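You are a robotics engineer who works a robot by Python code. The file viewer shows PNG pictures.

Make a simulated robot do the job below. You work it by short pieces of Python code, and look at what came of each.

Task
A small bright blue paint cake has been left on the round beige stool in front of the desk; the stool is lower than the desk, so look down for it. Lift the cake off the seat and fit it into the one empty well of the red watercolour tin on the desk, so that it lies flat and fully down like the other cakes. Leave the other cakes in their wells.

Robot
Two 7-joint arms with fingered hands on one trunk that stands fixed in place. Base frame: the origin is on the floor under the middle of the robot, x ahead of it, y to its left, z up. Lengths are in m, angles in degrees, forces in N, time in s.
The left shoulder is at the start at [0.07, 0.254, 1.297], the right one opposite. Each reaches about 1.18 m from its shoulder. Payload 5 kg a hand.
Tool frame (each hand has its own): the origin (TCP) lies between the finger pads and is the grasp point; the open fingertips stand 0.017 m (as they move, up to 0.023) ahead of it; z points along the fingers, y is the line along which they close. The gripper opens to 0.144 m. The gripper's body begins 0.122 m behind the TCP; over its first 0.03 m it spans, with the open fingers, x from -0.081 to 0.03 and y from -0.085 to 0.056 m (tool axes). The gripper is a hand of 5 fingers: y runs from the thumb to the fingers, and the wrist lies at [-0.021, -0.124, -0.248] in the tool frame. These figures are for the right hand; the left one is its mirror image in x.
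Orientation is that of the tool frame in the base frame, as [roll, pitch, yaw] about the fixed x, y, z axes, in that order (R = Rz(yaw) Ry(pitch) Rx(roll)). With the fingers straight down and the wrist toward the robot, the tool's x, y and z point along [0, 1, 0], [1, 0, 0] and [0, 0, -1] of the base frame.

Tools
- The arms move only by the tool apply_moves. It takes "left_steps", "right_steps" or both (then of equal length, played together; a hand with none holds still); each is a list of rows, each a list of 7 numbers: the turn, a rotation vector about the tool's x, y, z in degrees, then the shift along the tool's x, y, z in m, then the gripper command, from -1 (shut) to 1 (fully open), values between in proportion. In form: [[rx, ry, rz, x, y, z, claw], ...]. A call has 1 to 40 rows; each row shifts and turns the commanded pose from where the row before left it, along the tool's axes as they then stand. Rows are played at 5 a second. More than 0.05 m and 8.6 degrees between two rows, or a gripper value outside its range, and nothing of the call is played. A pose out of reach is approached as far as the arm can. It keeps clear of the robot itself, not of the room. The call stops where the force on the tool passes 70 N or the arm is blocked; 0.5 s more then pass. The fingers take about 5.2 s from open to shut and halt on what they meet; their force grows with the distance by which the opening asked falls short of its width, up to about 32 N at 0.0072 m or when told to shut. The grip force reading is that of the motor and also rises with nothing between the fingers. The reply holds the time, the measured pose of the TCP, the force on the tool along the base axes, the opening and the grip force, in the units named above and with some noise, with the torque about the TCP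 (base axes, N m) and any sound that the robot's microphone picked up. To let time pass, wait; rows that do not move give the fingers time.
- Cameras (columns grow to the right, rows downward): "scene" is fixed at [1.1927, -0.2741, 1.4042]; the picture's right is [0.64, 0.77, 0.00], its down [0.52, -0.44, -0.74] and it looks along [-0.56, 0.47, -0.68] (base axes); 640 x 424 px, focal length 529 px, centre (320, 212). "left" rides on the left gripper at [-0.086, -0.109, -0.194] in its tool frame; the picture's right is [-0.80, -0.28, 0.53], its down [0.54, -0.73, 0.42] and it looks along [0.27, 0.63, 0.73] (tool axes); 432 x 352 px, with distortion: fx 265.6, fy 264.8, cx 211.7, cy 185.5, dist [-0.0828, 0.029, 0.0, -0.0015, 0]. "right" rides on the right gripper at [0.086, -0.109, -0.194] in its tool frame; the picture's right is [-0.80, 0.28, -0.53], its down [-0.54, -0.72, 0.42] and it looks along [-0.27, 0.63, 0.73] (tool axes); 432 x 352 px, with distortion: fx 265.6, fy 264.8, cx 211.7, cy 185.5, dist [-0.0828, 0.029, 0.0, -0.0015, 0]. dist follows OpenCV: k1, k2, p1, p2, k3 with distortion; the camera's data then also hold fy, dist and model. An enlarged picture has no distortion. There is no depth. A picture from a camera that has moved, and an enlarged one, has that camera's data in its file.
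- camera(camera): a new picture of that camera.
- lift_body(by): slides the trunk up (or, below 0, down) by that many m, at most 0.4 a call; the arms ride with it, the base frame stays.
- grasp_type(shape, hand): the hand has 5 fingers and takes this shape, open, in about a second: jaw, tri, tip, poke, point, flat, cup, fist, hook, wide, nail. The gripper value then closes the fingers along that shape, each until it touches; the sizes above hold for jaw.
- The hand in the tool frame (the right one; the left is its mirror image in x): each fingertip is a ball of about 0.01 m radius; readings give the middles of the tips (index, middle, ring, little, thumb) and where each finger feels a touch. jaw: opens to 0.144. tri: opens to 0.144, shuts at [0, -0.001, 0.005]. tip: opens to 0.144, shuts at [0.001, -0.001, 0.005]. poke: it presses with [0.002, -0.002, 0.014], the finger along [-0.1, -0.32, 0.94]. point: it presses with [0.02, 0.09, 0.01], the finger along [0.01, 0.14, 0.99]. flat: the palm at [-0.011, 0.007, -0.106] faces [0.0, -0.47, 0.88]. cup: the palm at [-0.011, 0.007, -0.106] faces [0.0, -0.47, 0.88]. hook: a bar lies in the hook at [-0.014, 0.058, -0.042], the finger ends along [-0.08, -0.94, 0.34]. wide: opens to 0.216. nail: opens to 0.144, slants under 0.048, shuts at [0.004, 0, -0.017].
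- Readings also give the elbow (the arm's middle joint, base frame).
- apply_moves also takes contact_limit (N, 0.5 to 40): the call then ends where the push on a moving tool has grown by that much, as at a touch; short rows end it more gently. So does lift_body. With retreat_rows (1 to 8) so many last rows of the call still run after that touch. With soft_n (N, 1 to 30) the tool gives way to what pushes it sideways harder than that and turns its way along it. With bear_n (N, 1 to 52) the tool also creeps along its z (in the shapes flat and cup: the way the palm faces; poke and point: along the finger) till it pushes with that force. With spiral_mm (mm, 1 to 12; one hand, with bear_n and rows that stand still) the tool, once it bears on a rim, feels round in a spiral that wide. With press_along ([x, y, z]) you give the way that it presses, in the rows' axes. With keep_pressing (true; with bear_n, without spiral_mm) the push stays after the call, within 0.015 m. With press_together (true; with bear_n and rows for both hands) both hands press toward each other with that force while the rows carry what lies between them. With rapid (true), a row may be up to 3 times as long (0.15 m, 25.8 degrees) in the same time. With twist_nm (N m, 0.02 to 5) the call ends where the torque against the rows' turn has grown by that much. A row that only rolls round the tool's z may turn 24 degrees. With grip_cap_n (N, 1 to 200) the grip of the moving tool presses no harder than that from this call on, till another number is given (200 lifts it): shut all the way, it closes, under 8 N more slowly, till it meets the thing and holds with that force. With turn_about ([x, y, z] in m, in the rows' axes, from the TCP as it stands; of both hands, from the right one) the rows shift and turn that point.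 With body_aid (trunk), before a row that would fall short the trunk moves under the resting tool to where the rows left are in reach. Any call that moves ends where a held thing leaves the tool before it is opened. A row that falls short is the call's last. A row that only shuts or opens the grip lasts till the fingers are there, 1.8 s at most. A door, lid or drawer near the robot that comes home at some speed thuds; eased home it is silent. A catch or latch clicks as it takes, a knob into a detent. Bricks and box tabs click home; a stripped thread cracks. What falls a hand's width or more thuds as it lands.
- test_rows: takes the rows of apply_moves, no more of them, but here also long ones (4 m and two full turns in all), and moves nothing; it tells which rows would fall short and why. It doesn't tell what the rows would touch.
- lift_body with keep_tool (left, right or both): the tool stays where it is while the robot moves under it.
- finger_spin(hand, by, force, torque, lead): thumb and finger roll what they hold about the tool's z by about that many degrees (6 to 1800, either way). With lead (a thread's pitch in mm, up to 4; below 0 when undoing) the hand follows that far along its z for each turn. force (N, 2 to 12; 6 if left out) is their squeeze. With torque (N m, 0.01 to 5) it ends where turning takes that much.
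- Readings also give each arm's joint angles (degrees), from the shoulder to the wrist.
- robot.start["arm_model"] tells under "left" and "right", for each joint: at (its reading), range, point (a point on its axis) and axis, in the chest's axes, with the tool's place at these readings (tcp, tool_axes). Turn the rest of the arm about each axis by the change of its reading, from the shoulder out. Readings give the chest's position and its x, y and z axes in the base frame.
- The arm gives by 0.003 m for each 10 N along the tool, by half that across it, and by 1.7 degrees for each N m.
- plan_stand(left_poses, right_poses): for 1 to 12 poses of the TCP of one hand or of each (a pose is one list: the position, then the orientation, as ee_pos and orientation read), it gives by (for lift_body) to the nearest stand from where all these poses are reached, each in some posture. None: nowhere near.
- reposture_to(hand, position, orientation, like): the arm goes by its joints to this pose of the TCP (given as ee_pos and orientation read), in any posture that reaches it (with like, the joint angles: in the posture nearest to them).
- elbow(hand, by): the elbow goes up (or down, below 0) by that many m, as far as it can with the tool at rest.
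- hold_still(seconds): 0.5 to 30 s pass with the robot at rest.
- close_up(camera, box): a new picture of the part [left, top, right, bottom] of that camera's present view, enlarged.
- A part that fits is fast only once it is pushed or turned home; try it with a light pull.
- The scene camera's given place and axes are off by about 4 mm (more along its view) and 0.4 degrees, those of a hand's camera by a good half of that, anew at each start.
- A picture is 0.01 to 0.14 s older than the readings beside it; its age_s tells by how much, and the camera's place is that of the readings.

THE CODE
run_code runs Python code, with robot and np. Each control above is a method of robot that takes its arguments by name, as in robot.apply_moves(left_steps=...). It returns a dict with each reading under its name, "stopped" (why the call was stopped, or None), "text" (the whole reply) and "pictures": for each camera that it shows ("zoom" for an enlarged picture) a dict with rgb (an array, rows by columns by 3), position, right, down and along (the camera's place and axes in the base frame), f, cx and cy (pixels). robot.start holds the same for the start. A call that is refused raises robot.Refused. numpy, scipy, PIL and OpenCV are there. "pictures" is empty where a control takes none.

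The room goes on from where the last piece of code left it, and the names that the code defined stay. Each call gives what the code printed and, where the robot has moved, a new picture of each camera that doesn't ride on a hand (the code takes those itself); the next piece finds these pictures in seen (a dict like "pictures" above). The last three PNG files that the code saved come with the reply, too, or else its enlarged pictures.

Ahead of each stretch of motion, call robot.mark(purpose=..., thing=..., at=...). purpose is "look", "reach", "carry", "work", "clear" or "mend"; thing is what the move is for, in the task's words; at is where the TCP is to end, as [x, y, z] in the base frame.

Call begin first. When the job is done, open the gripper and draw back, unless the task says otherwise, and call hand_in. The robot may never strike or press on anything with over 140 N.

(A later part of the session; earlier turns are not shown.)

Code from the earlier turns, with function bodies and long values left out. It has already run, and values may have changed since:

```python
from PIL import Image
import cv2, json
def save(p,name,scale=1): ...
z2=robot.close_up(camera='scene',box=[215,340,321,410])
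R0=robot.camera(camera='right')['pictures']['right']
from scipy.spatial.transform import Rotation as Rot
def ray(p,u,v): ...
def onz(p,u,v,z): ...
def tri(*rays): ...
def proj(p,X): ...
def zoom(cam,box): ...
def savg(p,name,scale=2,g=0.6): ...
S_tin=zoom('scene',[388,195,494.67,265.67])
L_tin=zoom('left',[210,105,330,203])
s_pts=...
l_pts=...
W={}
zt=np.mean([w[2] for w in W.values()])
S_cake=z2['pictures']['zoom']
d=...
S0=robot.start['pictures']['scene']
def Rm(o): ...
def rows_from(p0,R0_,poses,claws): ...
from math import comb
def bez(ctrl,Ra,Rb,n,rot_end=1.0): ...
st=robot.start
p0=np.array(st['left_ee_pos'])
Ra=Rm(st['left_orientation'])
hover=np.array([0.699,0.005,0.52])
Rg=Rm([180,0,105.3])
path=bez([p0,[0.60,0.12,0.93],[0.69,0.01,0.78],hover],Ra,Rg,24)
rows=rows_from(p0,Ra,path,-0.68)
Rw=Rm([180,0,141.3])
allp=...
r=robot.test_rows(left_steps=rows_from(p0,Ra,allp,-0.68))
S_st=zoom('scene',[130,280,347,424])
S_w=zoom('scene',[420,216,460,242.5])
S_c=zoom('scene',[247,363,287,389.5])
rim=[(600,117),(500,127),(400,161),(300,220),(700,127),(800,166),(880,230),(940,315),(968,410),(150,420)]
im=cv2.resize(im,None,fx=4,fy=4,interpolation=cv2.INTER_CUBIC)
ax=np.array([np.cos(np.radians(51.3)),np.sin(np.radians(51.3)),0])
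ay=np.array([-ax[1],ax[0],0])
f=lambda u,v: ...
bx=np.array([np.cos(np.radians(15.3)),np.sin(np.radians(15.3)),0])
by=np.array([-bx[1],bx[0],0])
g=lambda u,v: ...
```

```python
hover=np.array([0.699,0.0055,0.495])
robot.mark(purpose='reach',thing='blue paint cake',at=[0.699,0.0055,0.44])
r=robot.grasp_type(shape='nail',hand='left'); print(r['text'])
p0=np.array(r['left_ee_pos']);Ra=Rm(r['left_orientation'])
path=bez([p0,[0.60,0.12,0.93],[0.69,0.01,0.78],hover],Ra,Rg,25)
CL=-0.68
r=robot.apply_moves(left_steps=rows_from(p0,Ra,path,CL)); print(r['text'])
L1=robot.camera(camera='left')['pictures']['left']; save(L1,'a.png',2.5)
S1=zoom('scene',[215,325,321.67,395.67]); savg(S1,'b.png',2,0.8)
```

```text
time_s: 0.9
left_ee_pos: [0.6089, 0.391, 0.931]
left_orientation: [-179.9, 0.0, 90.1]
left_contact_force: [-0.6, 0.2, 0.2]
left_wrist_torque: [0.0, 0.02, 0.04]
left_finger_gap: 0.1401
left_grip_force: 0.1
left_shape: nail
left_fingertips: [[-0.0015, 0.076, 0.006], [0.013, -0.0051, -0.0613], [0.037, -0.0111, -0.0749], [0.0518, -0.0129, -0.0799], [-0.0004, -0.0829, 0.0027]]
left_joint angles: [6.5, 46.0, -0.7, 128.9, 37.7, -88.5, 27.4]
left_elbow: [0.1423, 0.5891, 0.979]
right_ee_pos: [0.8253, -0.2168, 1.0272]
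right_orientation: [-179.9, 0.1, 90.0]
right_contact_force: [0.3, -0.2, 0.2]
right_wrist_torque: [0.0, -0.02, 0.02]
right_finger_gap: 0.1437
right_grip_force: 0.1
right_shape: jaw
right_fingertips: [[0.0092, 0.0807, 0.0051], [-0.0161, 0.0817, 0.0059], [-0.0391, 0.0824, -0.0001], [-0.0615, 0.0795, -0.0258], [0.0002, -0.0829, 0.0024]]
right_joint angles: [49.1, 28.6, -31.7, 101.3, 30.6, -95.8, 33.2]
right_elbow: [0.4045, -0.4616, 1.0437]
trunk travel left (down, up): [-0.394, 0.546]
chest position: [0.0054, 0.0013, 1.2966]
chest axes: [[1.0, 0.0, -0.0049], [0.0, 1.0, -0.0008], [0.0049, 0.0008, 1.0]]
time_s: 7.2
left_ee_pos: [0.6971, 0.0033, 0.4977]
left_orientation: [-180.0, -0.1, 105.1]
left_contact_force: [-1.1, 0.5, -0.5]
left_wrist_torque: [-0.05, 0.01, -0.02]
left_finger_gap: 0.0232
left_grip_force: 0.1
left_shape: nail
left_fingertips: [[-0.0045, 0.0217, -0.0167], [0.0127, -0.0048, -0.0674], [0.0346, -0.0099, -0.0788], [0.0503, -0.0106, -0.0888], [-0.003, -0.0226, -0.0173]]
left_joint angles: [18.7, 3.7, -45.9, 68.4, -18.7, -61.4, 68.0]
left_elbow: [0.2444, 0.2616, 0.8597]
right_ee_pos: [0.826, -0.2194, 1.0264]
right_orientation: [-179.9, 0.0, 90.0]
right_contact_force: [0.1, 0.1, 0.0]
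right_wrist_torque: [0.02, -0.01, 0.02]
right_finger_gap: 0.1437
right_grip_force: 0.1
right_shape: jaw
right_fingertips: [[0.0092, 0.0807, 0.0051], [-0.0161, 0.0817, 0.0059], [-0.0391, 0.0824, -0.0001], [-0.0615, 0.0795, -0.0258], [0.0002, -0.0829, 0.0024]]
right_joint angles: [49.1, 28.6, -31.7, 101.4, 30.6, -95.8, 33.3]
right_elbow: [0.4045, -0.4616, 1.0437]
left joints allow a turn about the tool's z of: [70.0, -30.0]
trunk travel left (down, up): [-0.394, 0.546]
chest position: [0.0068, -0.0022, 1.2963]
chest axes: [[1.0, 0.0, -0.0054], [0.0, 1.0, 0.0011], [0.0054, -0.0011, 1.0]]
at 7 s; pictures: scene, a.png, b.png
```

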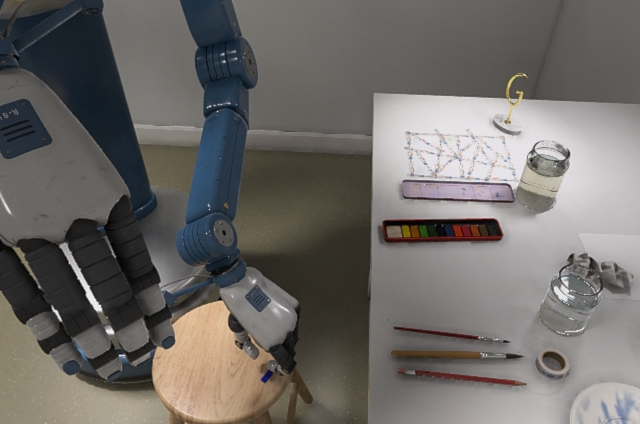

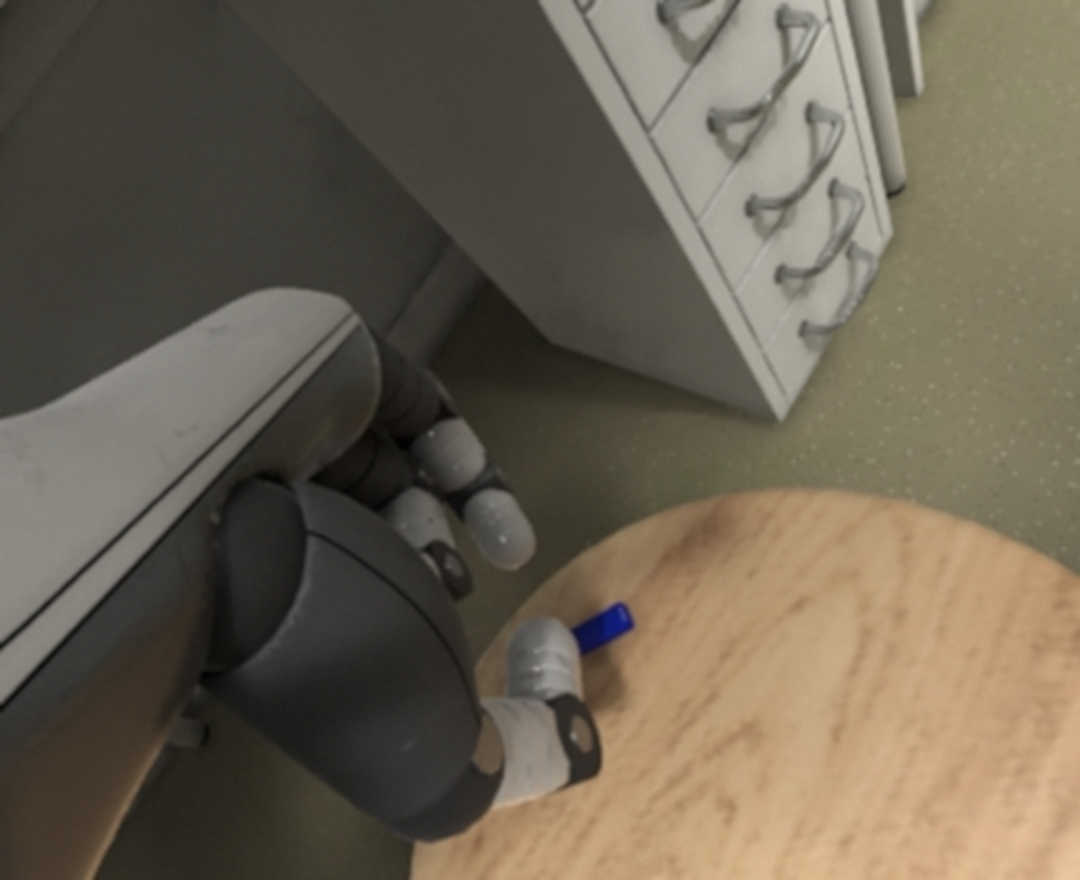

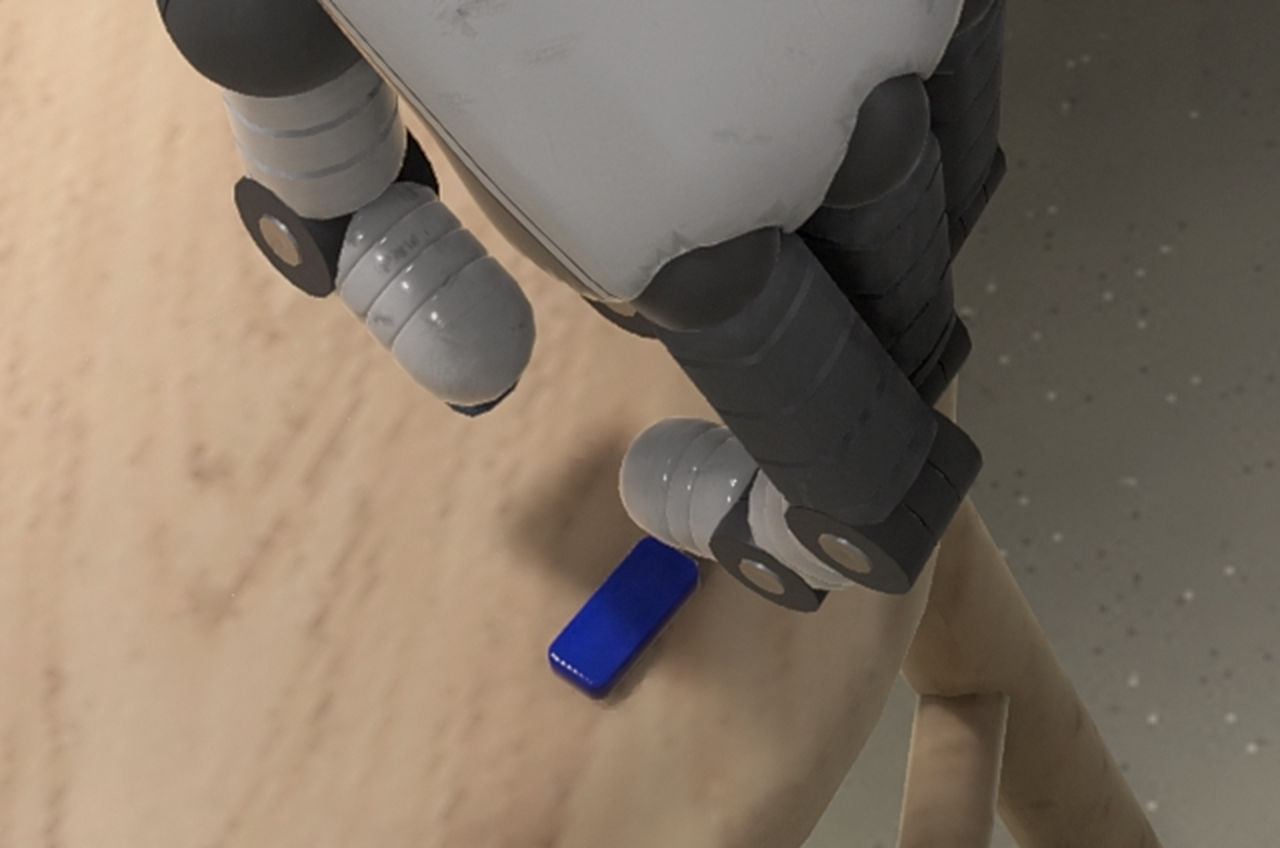

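```python
r1=r
def tips(r):
    R=Rm(r['left_orientation']);return np.array(r['left_ee_pos'])+R.apply(np.array(r['left_fingertips']))
def overlay(p,name,scale,balls=(),polys=(),g=0.75,rad=0.01):
    a=(255*(np.asarray(p['rgb'])/255.)**g).astype(np.uint8)
    a=np.ascontiguousarray(np.array(Image.fromarray(a).resize((int(a.shape[1]*scale),int(a.shape[0]*scale)),Image.LANCZOS)))
    for b in balls:
        d=b-p['position'];D=np.linalg.norm(d);d=d/D;e1=np.cross(d,[0,0,1.]);e1/=np.linalg.norm(e1);e2=np.cross(d,e1)
        t=np.linspace(0,2*np.pi,48)
        for u,v in proj(p,b+rad*(np.cos(t)[:,None]*e1+np.sin(t)[:,None]*e2))*scale: cv2.circle(a,(int(round(u)),int(round(v))),1,(255,0,0),-1)
    cols=[(0,255,0),(255,255,0),(255,0,255),(0,255,255)]
    for i,P in enumerate(polys):
        cv2.polylines(a,[np.round(proj(p,P)*scale*16).astype(np.int32)],True,cols[i%4],1,cv2.LINE_AA,4)
    Image.fromarray(a).save(name)
L1z=zoom('left',[170,190,275,275.5])
T=tips(r1)
overlay(L1z,'a.png',3,[T[0],T[4]]);overlay(S1,'b.png',2,[T[0],T[4]])
print({k:v for k,v in L1z.items() if k!='rgb'})
print(robot.camera(camera='left')['text'])
```

```text
{'position': array([ 0.6143, -0.1095,  0.6907]), 'right': array([-0.0672, -0.8414, -0.5362]), 'down': array([-0.8415,  0.3366, -0.4227]), 'along': array([ 0.5361,  0.4228, -0.7306]), 'f': 1065.9, 'cx': 171.4, 'cy': -18.3, 'age_s': 0.047}
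taken
at 7 s; pictures: a.png, b.png
```

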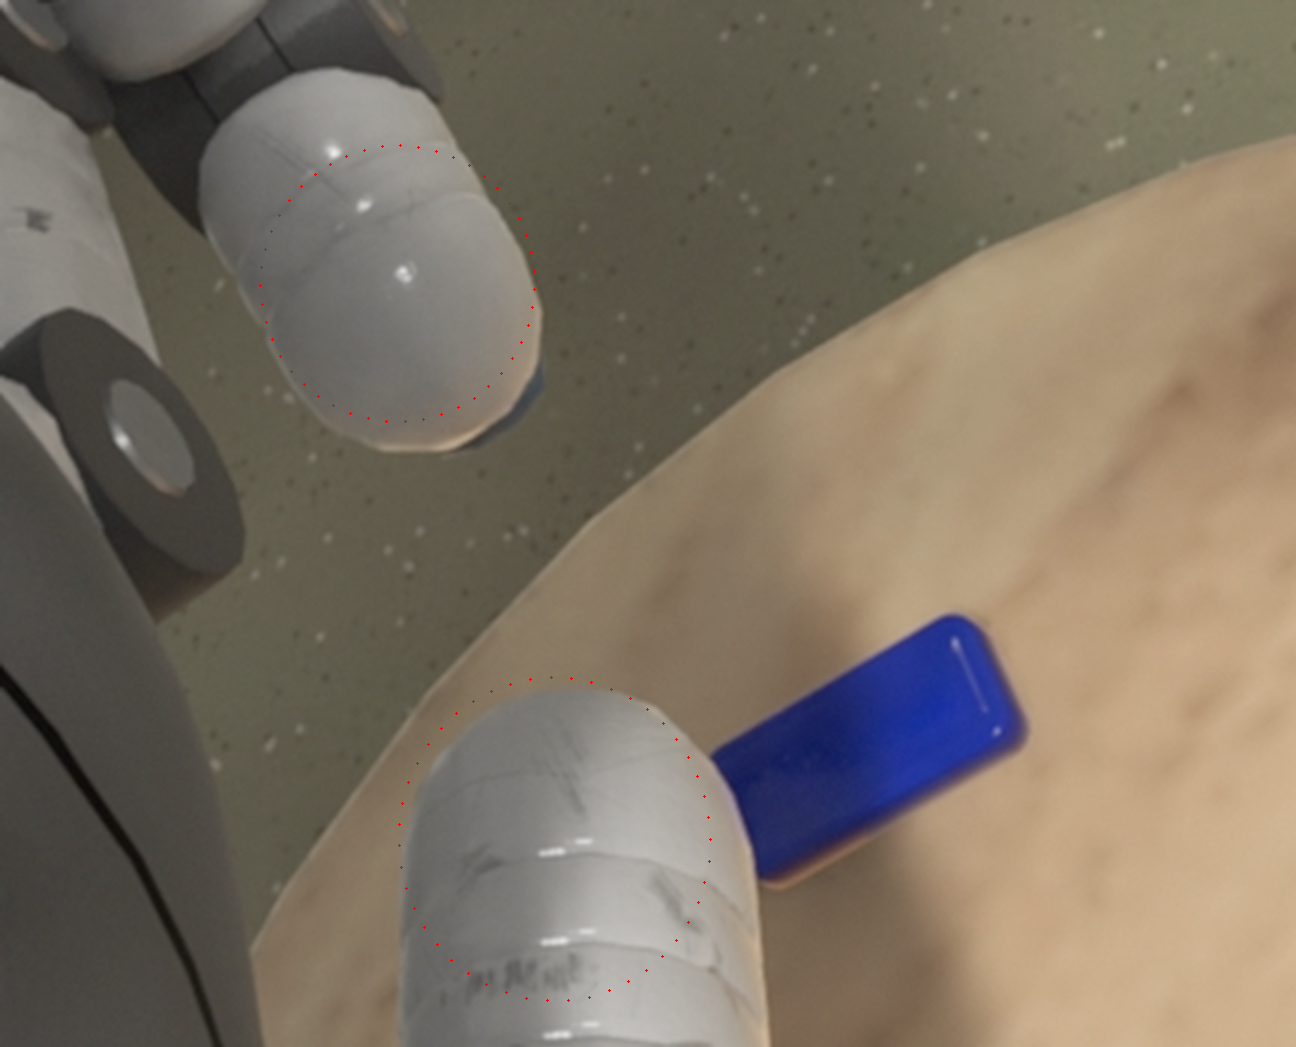

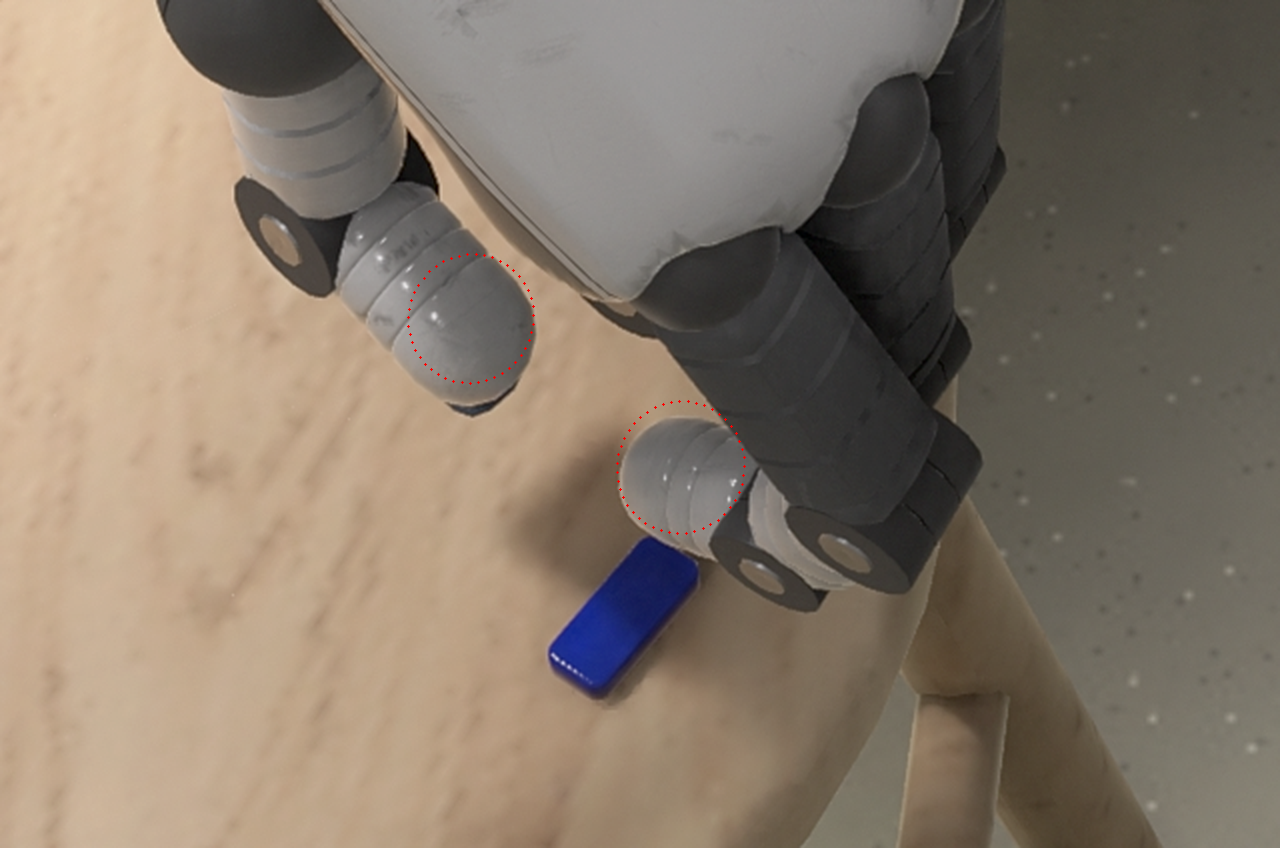

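```python
from scipy.optimize import least_squares
def corr(p,du,dv):
    q=dict(p);q['cx']=p['cx']+du*p['f'];q['cy']=p['cy']+dv*p['f'];return q
LC=(15/3/1065.9,25/3/1065.9); SC=(-3/2/S1['f'],15/2/S1['f'])
def rrect(l,w,rc=0.0025,n=6):
    P=[]
    for sx,sy,a0 in ((1,1,0),(-1,1,90),(-1,-1,180),(1,-1,270)):
        for a in np.radians(np.linspace(a0,a0+90,n)): P.append([sx*(l/2-rc)+rc*np.cos(a),sy*(w/2-rc)+rc*np.sin(a),0])
    return np.array(P)
def bluec(p):
    a=np.asarray(p['rgb']).astype(float);m=((a[...,2]>1.35*a[...,0]+5)&(a[...,2]>1.6*a[...,1])).astype(np.uint8)
    cs,_=cv2.findContours(m,cv2.RETR_EXTERNAL,cv2.CHAIN_APPROX_NONE);return max(cs,key=cv2.contourArea)[:,0,:].astype(float)+0.5
def resid(p,pts,C):
    h=cv2.convexHull(proj(p,pts).astype(np.float32));return np.array([cv2.pointPolygonTest(h,(float(u),float(v)),True)-0.5 for u,v in C])*np.linalg.norm(pts.mean(0)-p['position'])/p['f']*1000
CL1=bluec(L1z);CL1=CL1[CL1[:,0]>775/3];CS=bluec(S_c)
def box(x):
    P=Rot.from_euler('z',x[3],degrees=True).apply(rrect(x[4]/1000,x[5]/1000))+np.array(x[:3])/1000
    return np.vstack([P,P-[0,0,x[6]/1000]])
for lc,sc in (((0,0),(0,0)),(LC,SC)):
    A,B=corr(L1z,*lc),corr(S_c,*sc)
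    s=least_squares(lambda x:np.r_[resid(A,box(x),CL1),resid(B,box(x),CS)],[700,2,450,105,28,12.3,3],diff_step=None,jac='3-point',x_scale=1,method='trf') if False else None
    fun=lambda x:np.r_[resid(A,box(x),CL1),resid(B,box(x),CS)]
    jac=lambda x:np.array([(fun(x+0.05*e)-fun(x-0.05*e))/0.1 for e in np.eye(len(x))]).T
    s=least_squares(fun,np.array([700,2,450,105,28,12.3,3.]),jac=jac)
    print(s.x.round(2),np.sqrt(np.mean(s.fun**2)))
xc=s.x;P=box(xc)
overlay(A,'a.png',3,[T[0],T[4]],[P[:24],P[24:]]);overlay(B,'b.png',2,[],[P[:24],P[24:]])
print('mid tips',(T[0]+T[4])/2)
```

```text
[700.42   1.79 450.15 104.69  27.2   11.72   2.3 ] 0.3369213048660473
[700.87   2.25 454.45 104.8   27.76  11.81   1.93] 0.10338897287458526
mid tips [ 6.97650157e-01 -4.66390015e-04  5.14693429e-01]
at 7 s; pictures: a.png, b.png
```

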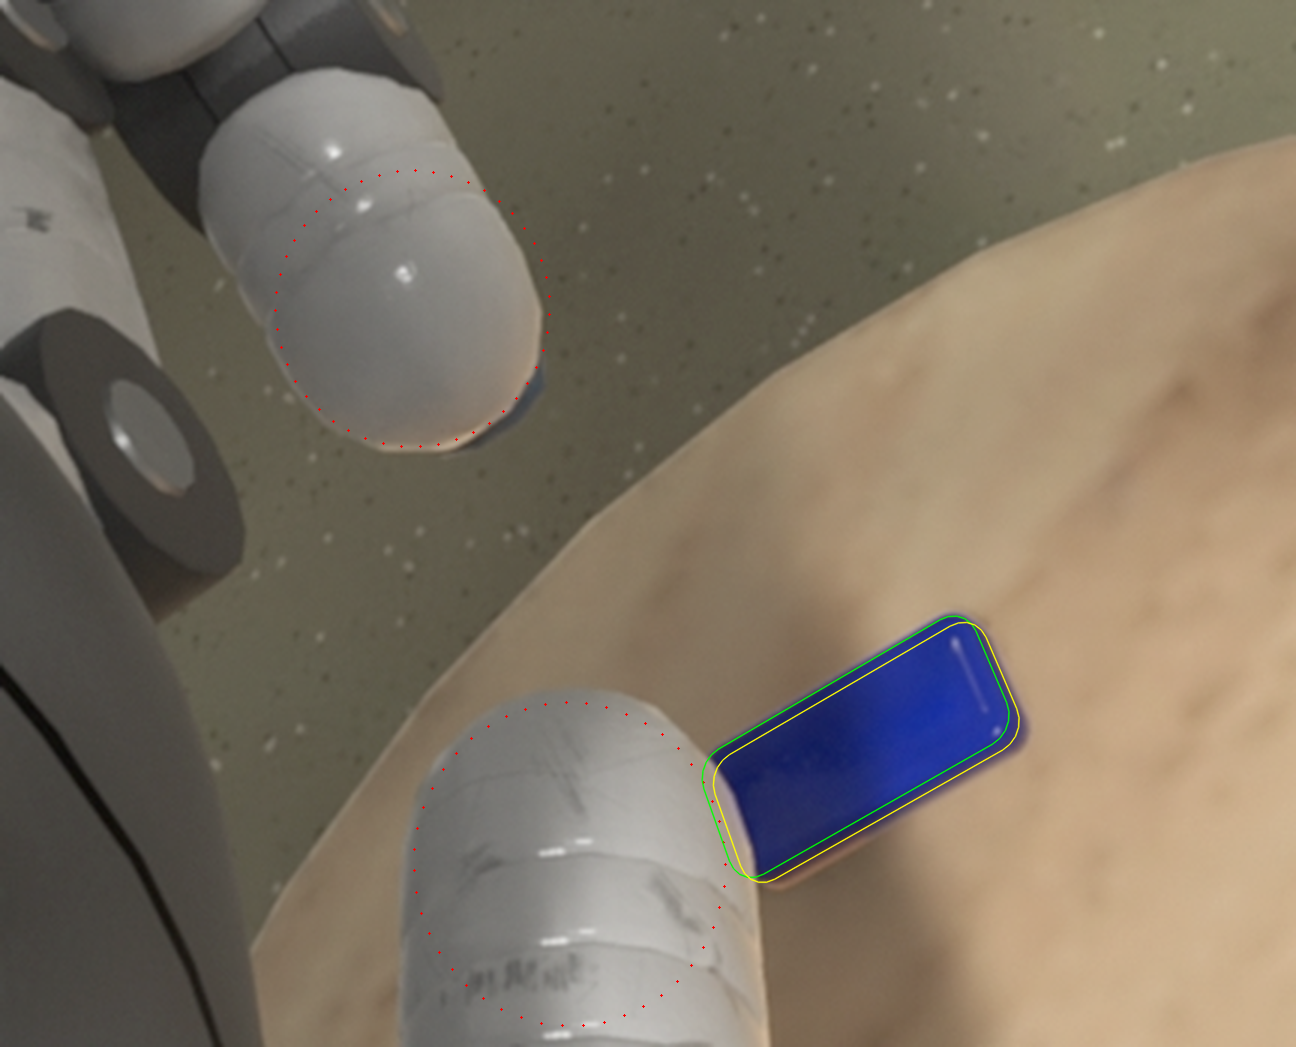

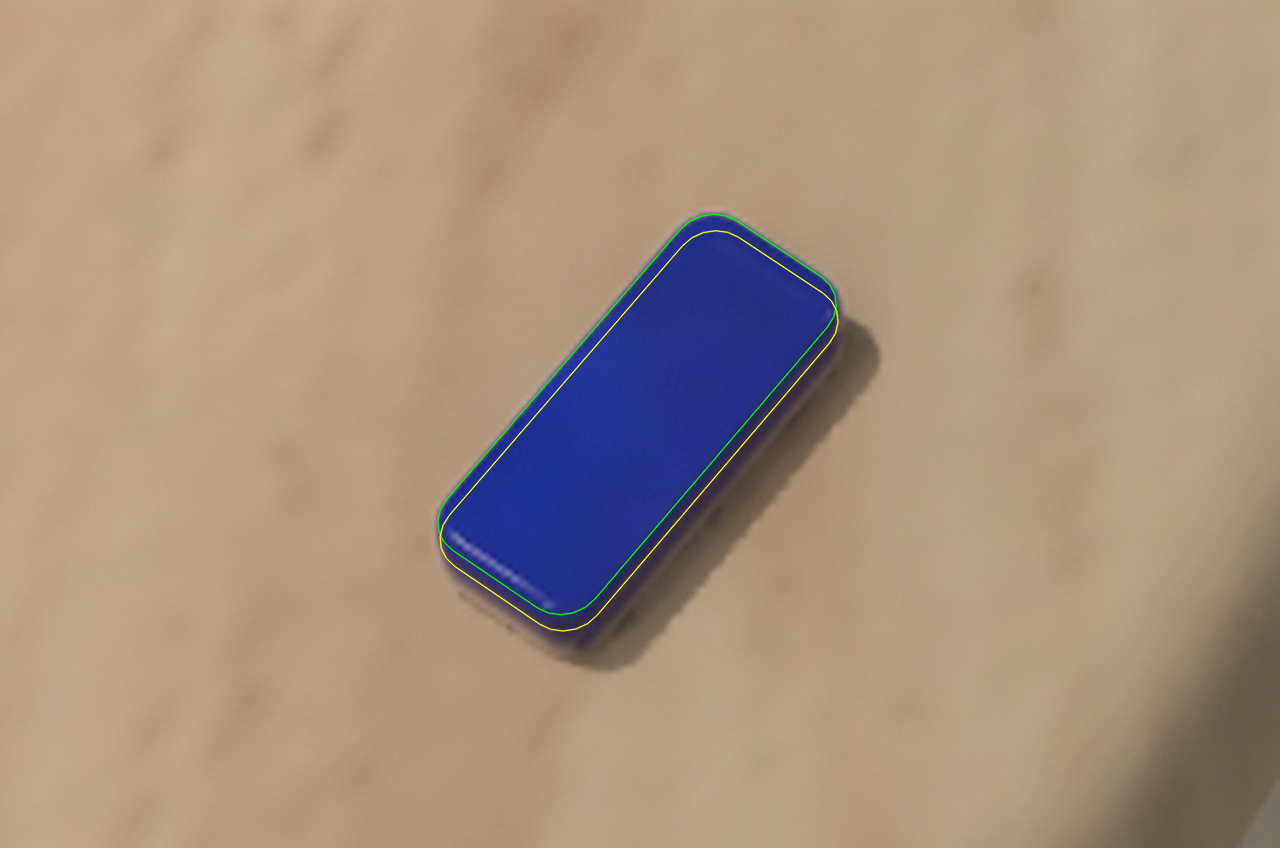

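```python
def brief(r):
    for l in r['text'].split('\n'):
        if not l.startswith('right') and not l.startswith('chest axes'): print(l)
def pose(r): return np.array(r['left_ee_pos']),Rm(r['left_orientation'])
Rg=Rm([180,0,104.8])
cake=np.array([0.7010,0.0022,0.4545])
tgt=cake-Rg.apply([-0.0038,-0.0004,0]);tgt[2]=0.451
p0,Ra=pose(r1)
r=robot.apply_moves(left_steps=rows_from(p0,Ra,bez([p0,[tgt[0],tgt[1],0.48],tgt],Ra,Rg,6),CL),contact_limit=4); brief(r); r2=r
print(tgt)
T=tips(r);print('mid',(T[0]+T[4])/2)
L2z=corr(zoom('left',[170,190,275,275.5]),*LC);S2=corr(zoom('scene',[230,345,305,394.7]),*SC)
overlay(L2z,'a.png',3,[T[0],T[4]],[P[:24]]);overlay(S2,'b.png',2,[T[0],T[4]],[P[:24]])
```

```text
time_s: 9.6
left_ee_pos: [0.7021, 0.0077, 0.452]
left_orientation: [-180.0, -0.1, 105.0]
left_contact_force: [0.4, -0.1, 0.8]
left_wrist_torque: [0.01, 0.03, -0.01]
left_finger_gap: 0.0232
left_grip_force: 0.0
left_shape: nail
left_fingertips: [[-0.0045, 0.0217, -0.0167], [0.0127, -0.0048, -0.0674], [0.0346, -0.0099, -0.0788], [0.0503, -0.0106, -0.0888], [-0.003, -0.0226, -0.0173]]
left_joint angles: [20.0, 1.6, -45.7, 58.8, -20.9, -54.6, 70.9]
left_elbow: [0.2515, 0.2427, 0.866]
left joints allow a turn about the tool's z of: [60.0, -30.0]
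trunk travel left (down, up): [-0.394, 0.546]
chest position: [0.007, -0.0023, 1.2963]
[0.70041604 0.00597611 0.451     ]
mid [0.70264358 0.00393266 0.46899343]
at 10 s; pictures: scene, a.png, b.png
```

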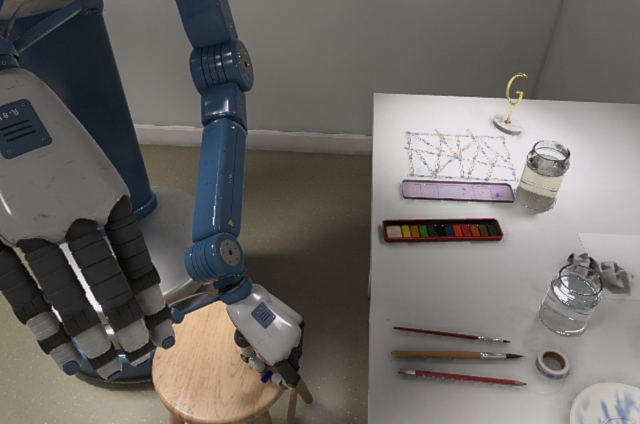

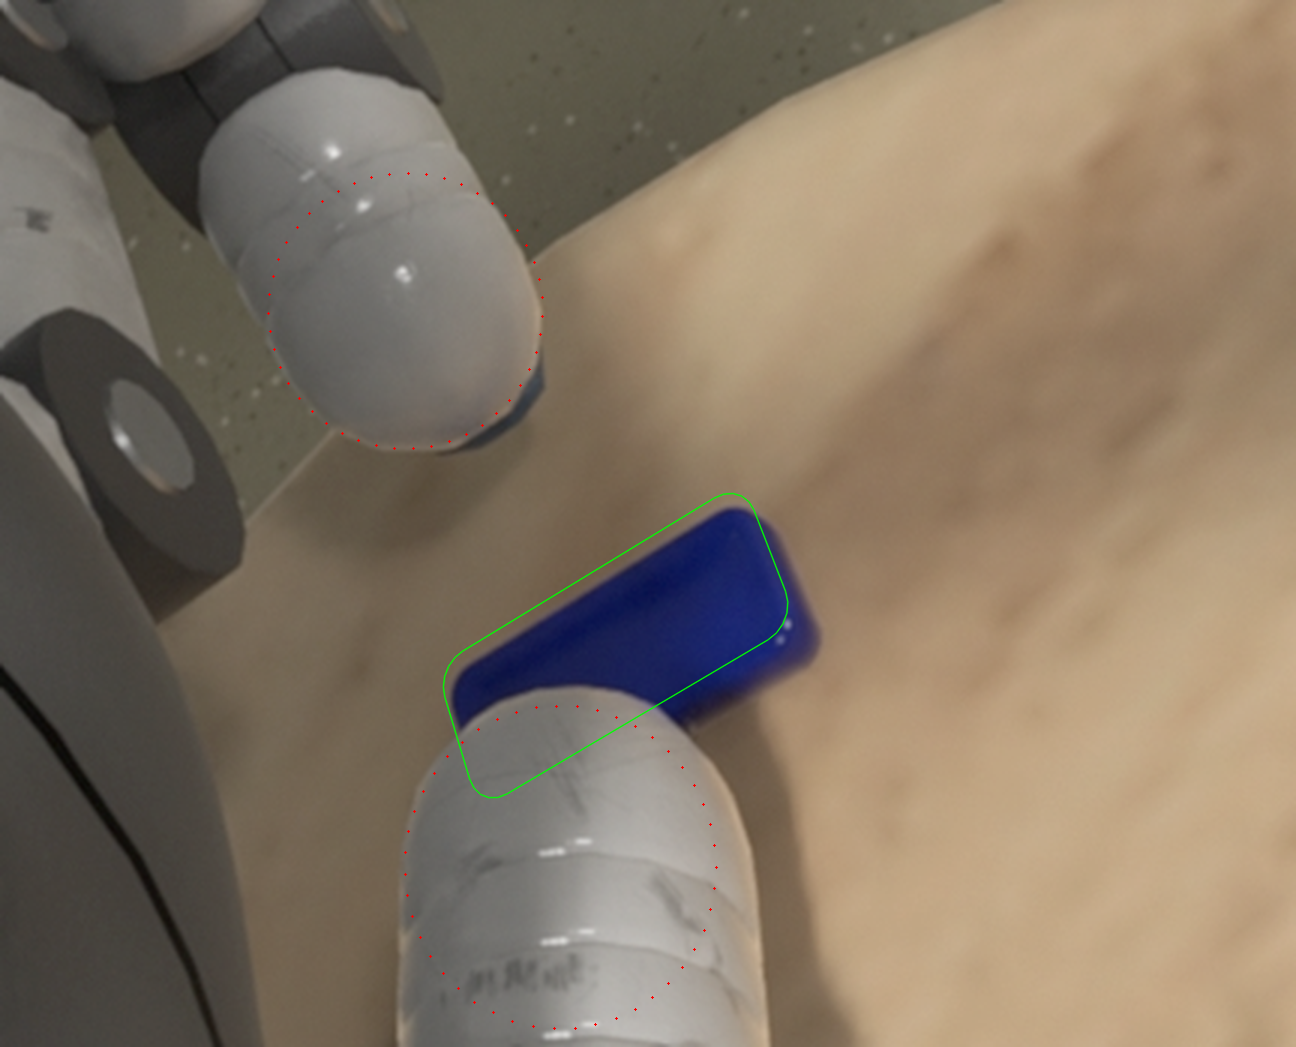

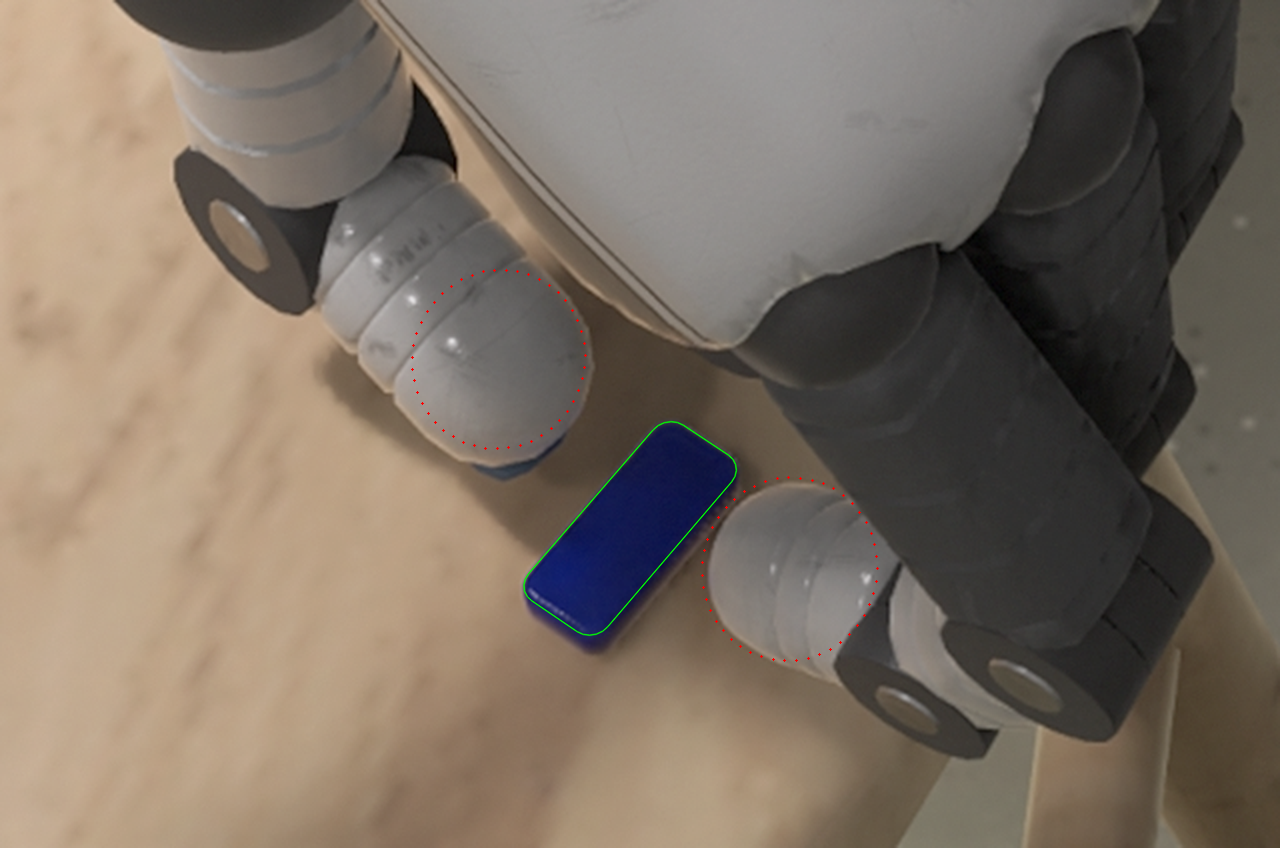

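```python
p0,Ra=pose(r2)
d=Ra.inv().apply([-0.0019,-0.002,-0.0055])
rows=[[0,0,0,*map(float,d/2),CL]]*2+[[0,0,0,0,0,0,CL]]*5
r=robot.apply_moves(left_steps=rows,bear_n=3); brief(r)
if r['left_contact_force'][2]>1.5:
    r=robot.apply_moves(left_steps=[[0,0,0,0,0,0,-1]]*4,bear_n=3,grip_cap_n=5); print('----');brief(r)
r3=r
T=tips(r);print('mid',(T[0]+T[4])/2)
L3z=corr(zoom('left',[170,190,275,275.5]),*LC);S3=corr(zoom('scene',[230,345,305,394.7]),*SC)
overlay(L3z,'a.png',3,[],[P[:24]]);overlay(S3,'b.png',2,[],[P[:24]])
```

```text
time_s: 11.2
left_ee_pos: [0.7018, 0.0057, 0.4426]
left_orientation: [179.9, 0.0, 105.0]
left_contact_force: [-0.9, 0.5, 3.5]
left_mean force: [-0.04, 0.53, 2.69]
left_wrist_torque: [-0.01, -0.05, 0.02]
left_finger_gap: 0.0232
left_grip_force: 0.1
left_shape: nail
left_fingertips: [[-0.0031, 0.0206, -0.0164], [0.0127, -0.0048, -0.0674], [0.0346, -0.0099, -0.0788], [0.0503, -0.0106, -0.0888], [-0.0034, -0.0237, -0.018]]
left_touch: [[-0.0092, 0.0151, -0.0063], -, -, -, [-0.0006, -0.0182, -0.0061]]
left_joint angles: [20.1, 0.9, -45.8, 56.8, -21.8, -53.3, 71.9]
left_elbow: [0.2561, 0.2383, 0.8633]
left joints allow a turn about the tool's z of: [60.0, -20.0]
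trunk travel left (down, up): [-0.394, 0.546]
chest position: [0.0066, -0.0023, 1.2963]
----
time_s: 13.3
left_ee_pos: [0.7018, 0.0055, 0.443]
left_orientation: [179.9, 0.0, 105.1]
left_contact_force: [-0.1, 0.9, 2.6]
left_mean force: [0.25, 0.08, 2.91]
left_wrist_torque: [-0.04, -0.01, -0.02]
left_finger_gap: 0.0061
left_grip_force: 5.2
left_shape: nail
left_fingertips: [[-0.0053, 0.0118, -0.0166], [0.0122, -0.0052, -0.0809], [0.0352, -0.0082, -0.0904], [0.0522, -0.0086, -0.0986], [-0.0027, -0.016, -0.0177]]
left_touch: [[-0.0037, 0.0054, -0.0076], -, -, -, [0.0008, -0.0073, -0.0081]]
left_joint angles: [20.1, 0.9, -45.7, 56.9, -21.7, -53.4, 71.8]
left_elbow: [0.2561, 0.2383, 0.8633]
left joints allow a turn about the tool's z of: [60.0, -20.0]
trunk travel left (down, up): [-0.394, 0.546]
chest position: [0.0067, -0.0023, 1.2963]
mid [0.70078563 0.00108325 0.46014631]
at 13 s; pictures: scene, a.png, b.png
```

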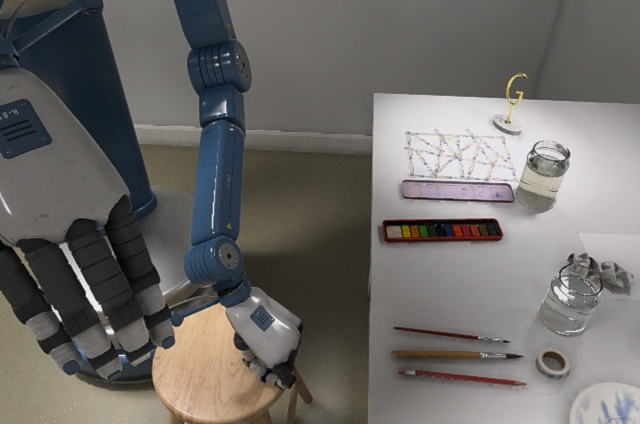

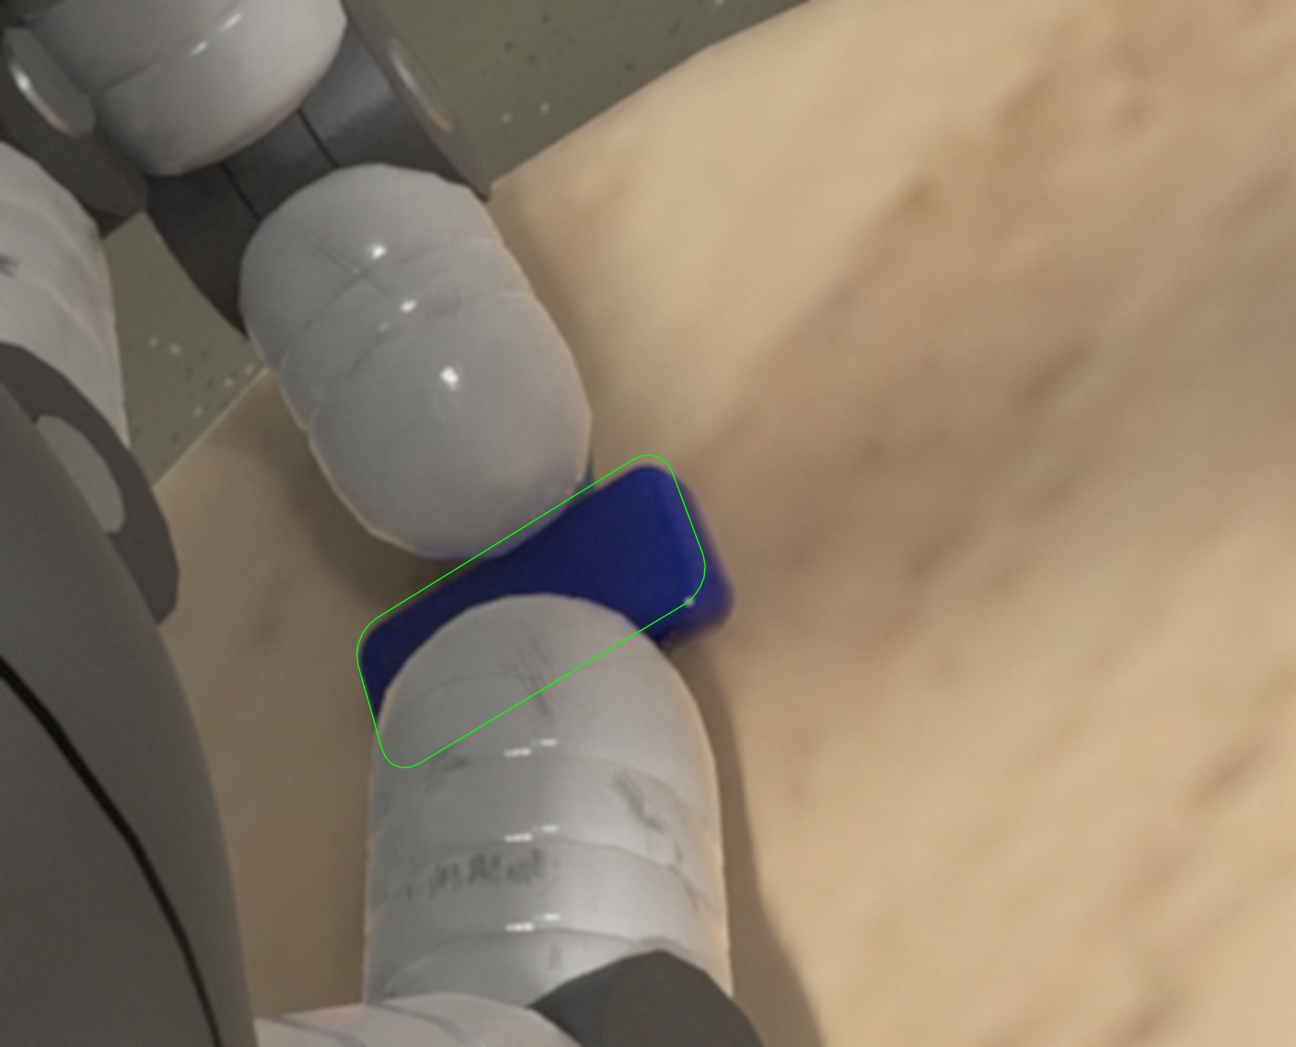

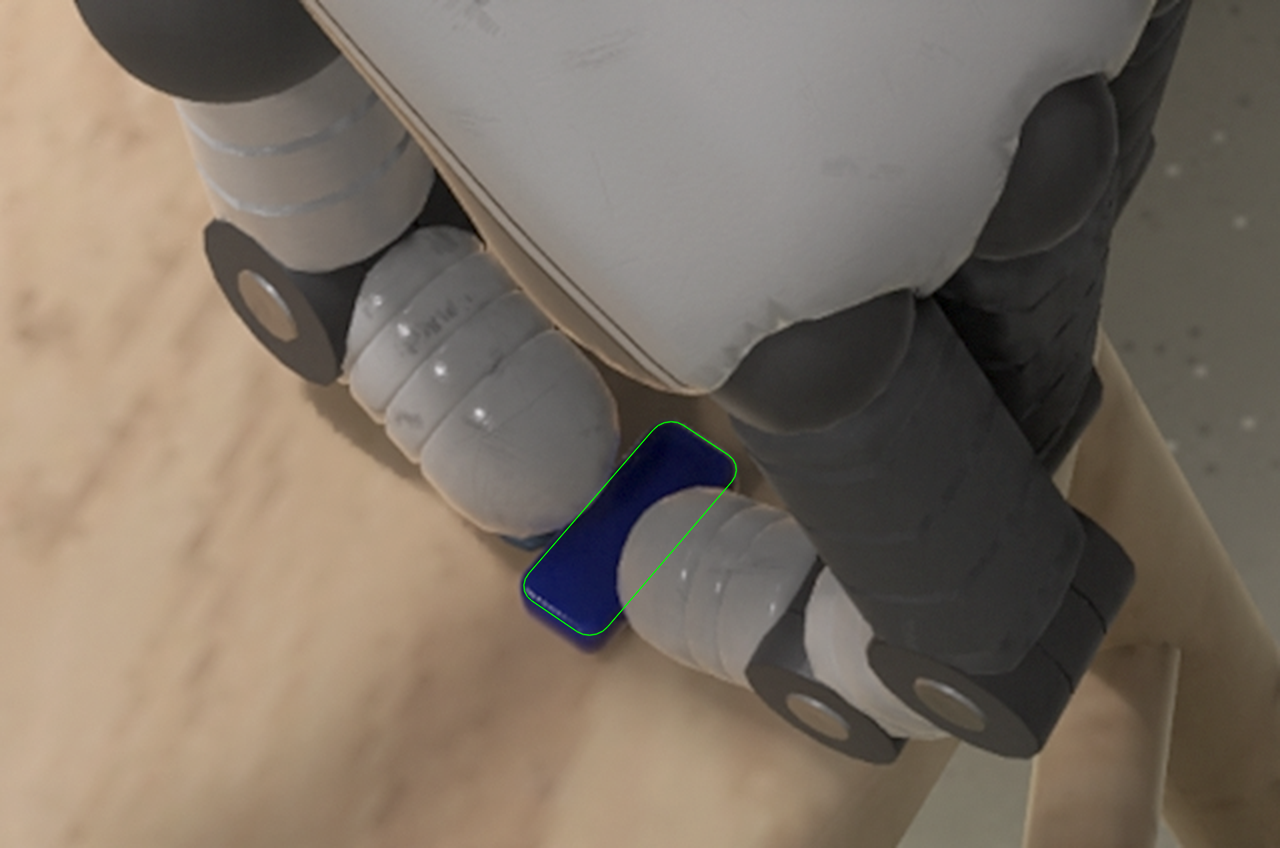

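```python
robot.mark(purpose='carry',thing='blue paint cake',at=[0.818,0.322,0.742])
r=robot.apply_moves(left_steps=[[0,0,0,0,0,-0.004,-1]]+[[0,0,0,0,0,-0.008,-1]]*4,grip_cap_n=5); brief(r); r4=r
L4z=corr(zoom('left',[170,190,275,275.5]),*LC);S4=corr(zoom('scene',[230,335,305,384.7]),*SC)
overlay(L4z,'a.png',3);overlay(S4,'b.png',2)
p0,Ra=pose(r4)
hov2=np.array([0.818,0.322,0.775])
path=bez([p0,[0.69,-0.01,0.80],[0.68,0.03,0.92],[0.81,0.31,0.90],hov2],Ra,Rw,36)
rows=rows_from(p0,Ra,path,-1)
print([(q.round(3).tolist(),round(float((0.966-q[0]-q[1])/1.414),3)) for q,_ in path[::2]],np.linalg.norm(np.array(rows)[:,3:6],axis=1).max())
print(robot.test_rows(left_steps=rows+[[0,0,0,0,0,0.04,-1]])['text'])
```

```text
time_s: 14.8
left_ee_pos: [0.6985, 0.0066, 0.4782]
left_orientation: [179.9, 0.0, 105.0]
left_contact_force: [-0.3, -0.3, -0.2]
left_wrist_torque: [0.03, 0.01, -0.01]
left_finger_gap: 0.0056
left_grip_force: 4.5
left_shape: nail
left_fingertips: [[-0.0053, 0.0121, -0.0153], [0.012, -0.0036, -0.0809], [0.0361, -0.0071, -0.09], [0.0514, -0.0075, -0.0976], [-0.0027, -0.016, -0.0177]]
left_touch: [[0.0015, 0.0047, -0.007], -, -, -, [0.0025, -0.008, -0.0068]]
left_joint angles: [18.7, 2.7, -44.9, 64.7, -20.0, -58.3, 68.4]
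left_elbow: [0.245, 0.2525, 0.8588]
left joints allow a turn about the tool's z of: [70.0, -30.0]
trunk travel left (down, up): [-0.394, 0.546]
chest position: [0.0069, -0.0022, 1.2963]
[([0.698, 0.007, 0.48], 0.185), ([0.698, 0.006, 0.492], 0.185), ([0.698, 0.005, 0.514], 0.186), ([0.697, 0.004, 0.546], 0.188), ([0.696, 0.004, 0.585], 0.188), ([0.695, 0.005, 0.631], 0.188), ([0.695, 0.01, 0.681], 0.184), ([0.697, 0.022, 0.734], 0.175), ([0.703, 0.043, 0.786], 0.156), ([0.714, 0.078, 0.829], 0.123), ([0.731, 0.124, 0.856], 0.078), ([0.751, 0.173, 0.866], 0.029), ([0.771, 0.22, 0.863], -0.017), ([0.789, 0.26, 0.85], -0.058), ([0.803, 0.291, 0.831], -0.09), ([0.812, 0.311, 0.808], -0.111), ([0.817, 0.32, 0.788], -0.12), ([0.818, 0.322, 0.777], -0.123)] 0.028466927538860105
every row is in reach
left fingertips at the last pose, as now bent (base frame): [[0.831, 0.327, 0.75], [0.808, 0.326, 0.816], [0.787, 0.338, 0.825], [0.774, 0.348, 0.833], [0.812, 0.307, 0.753]]
at 15 s; pictures: scene, a.png, b.png
```

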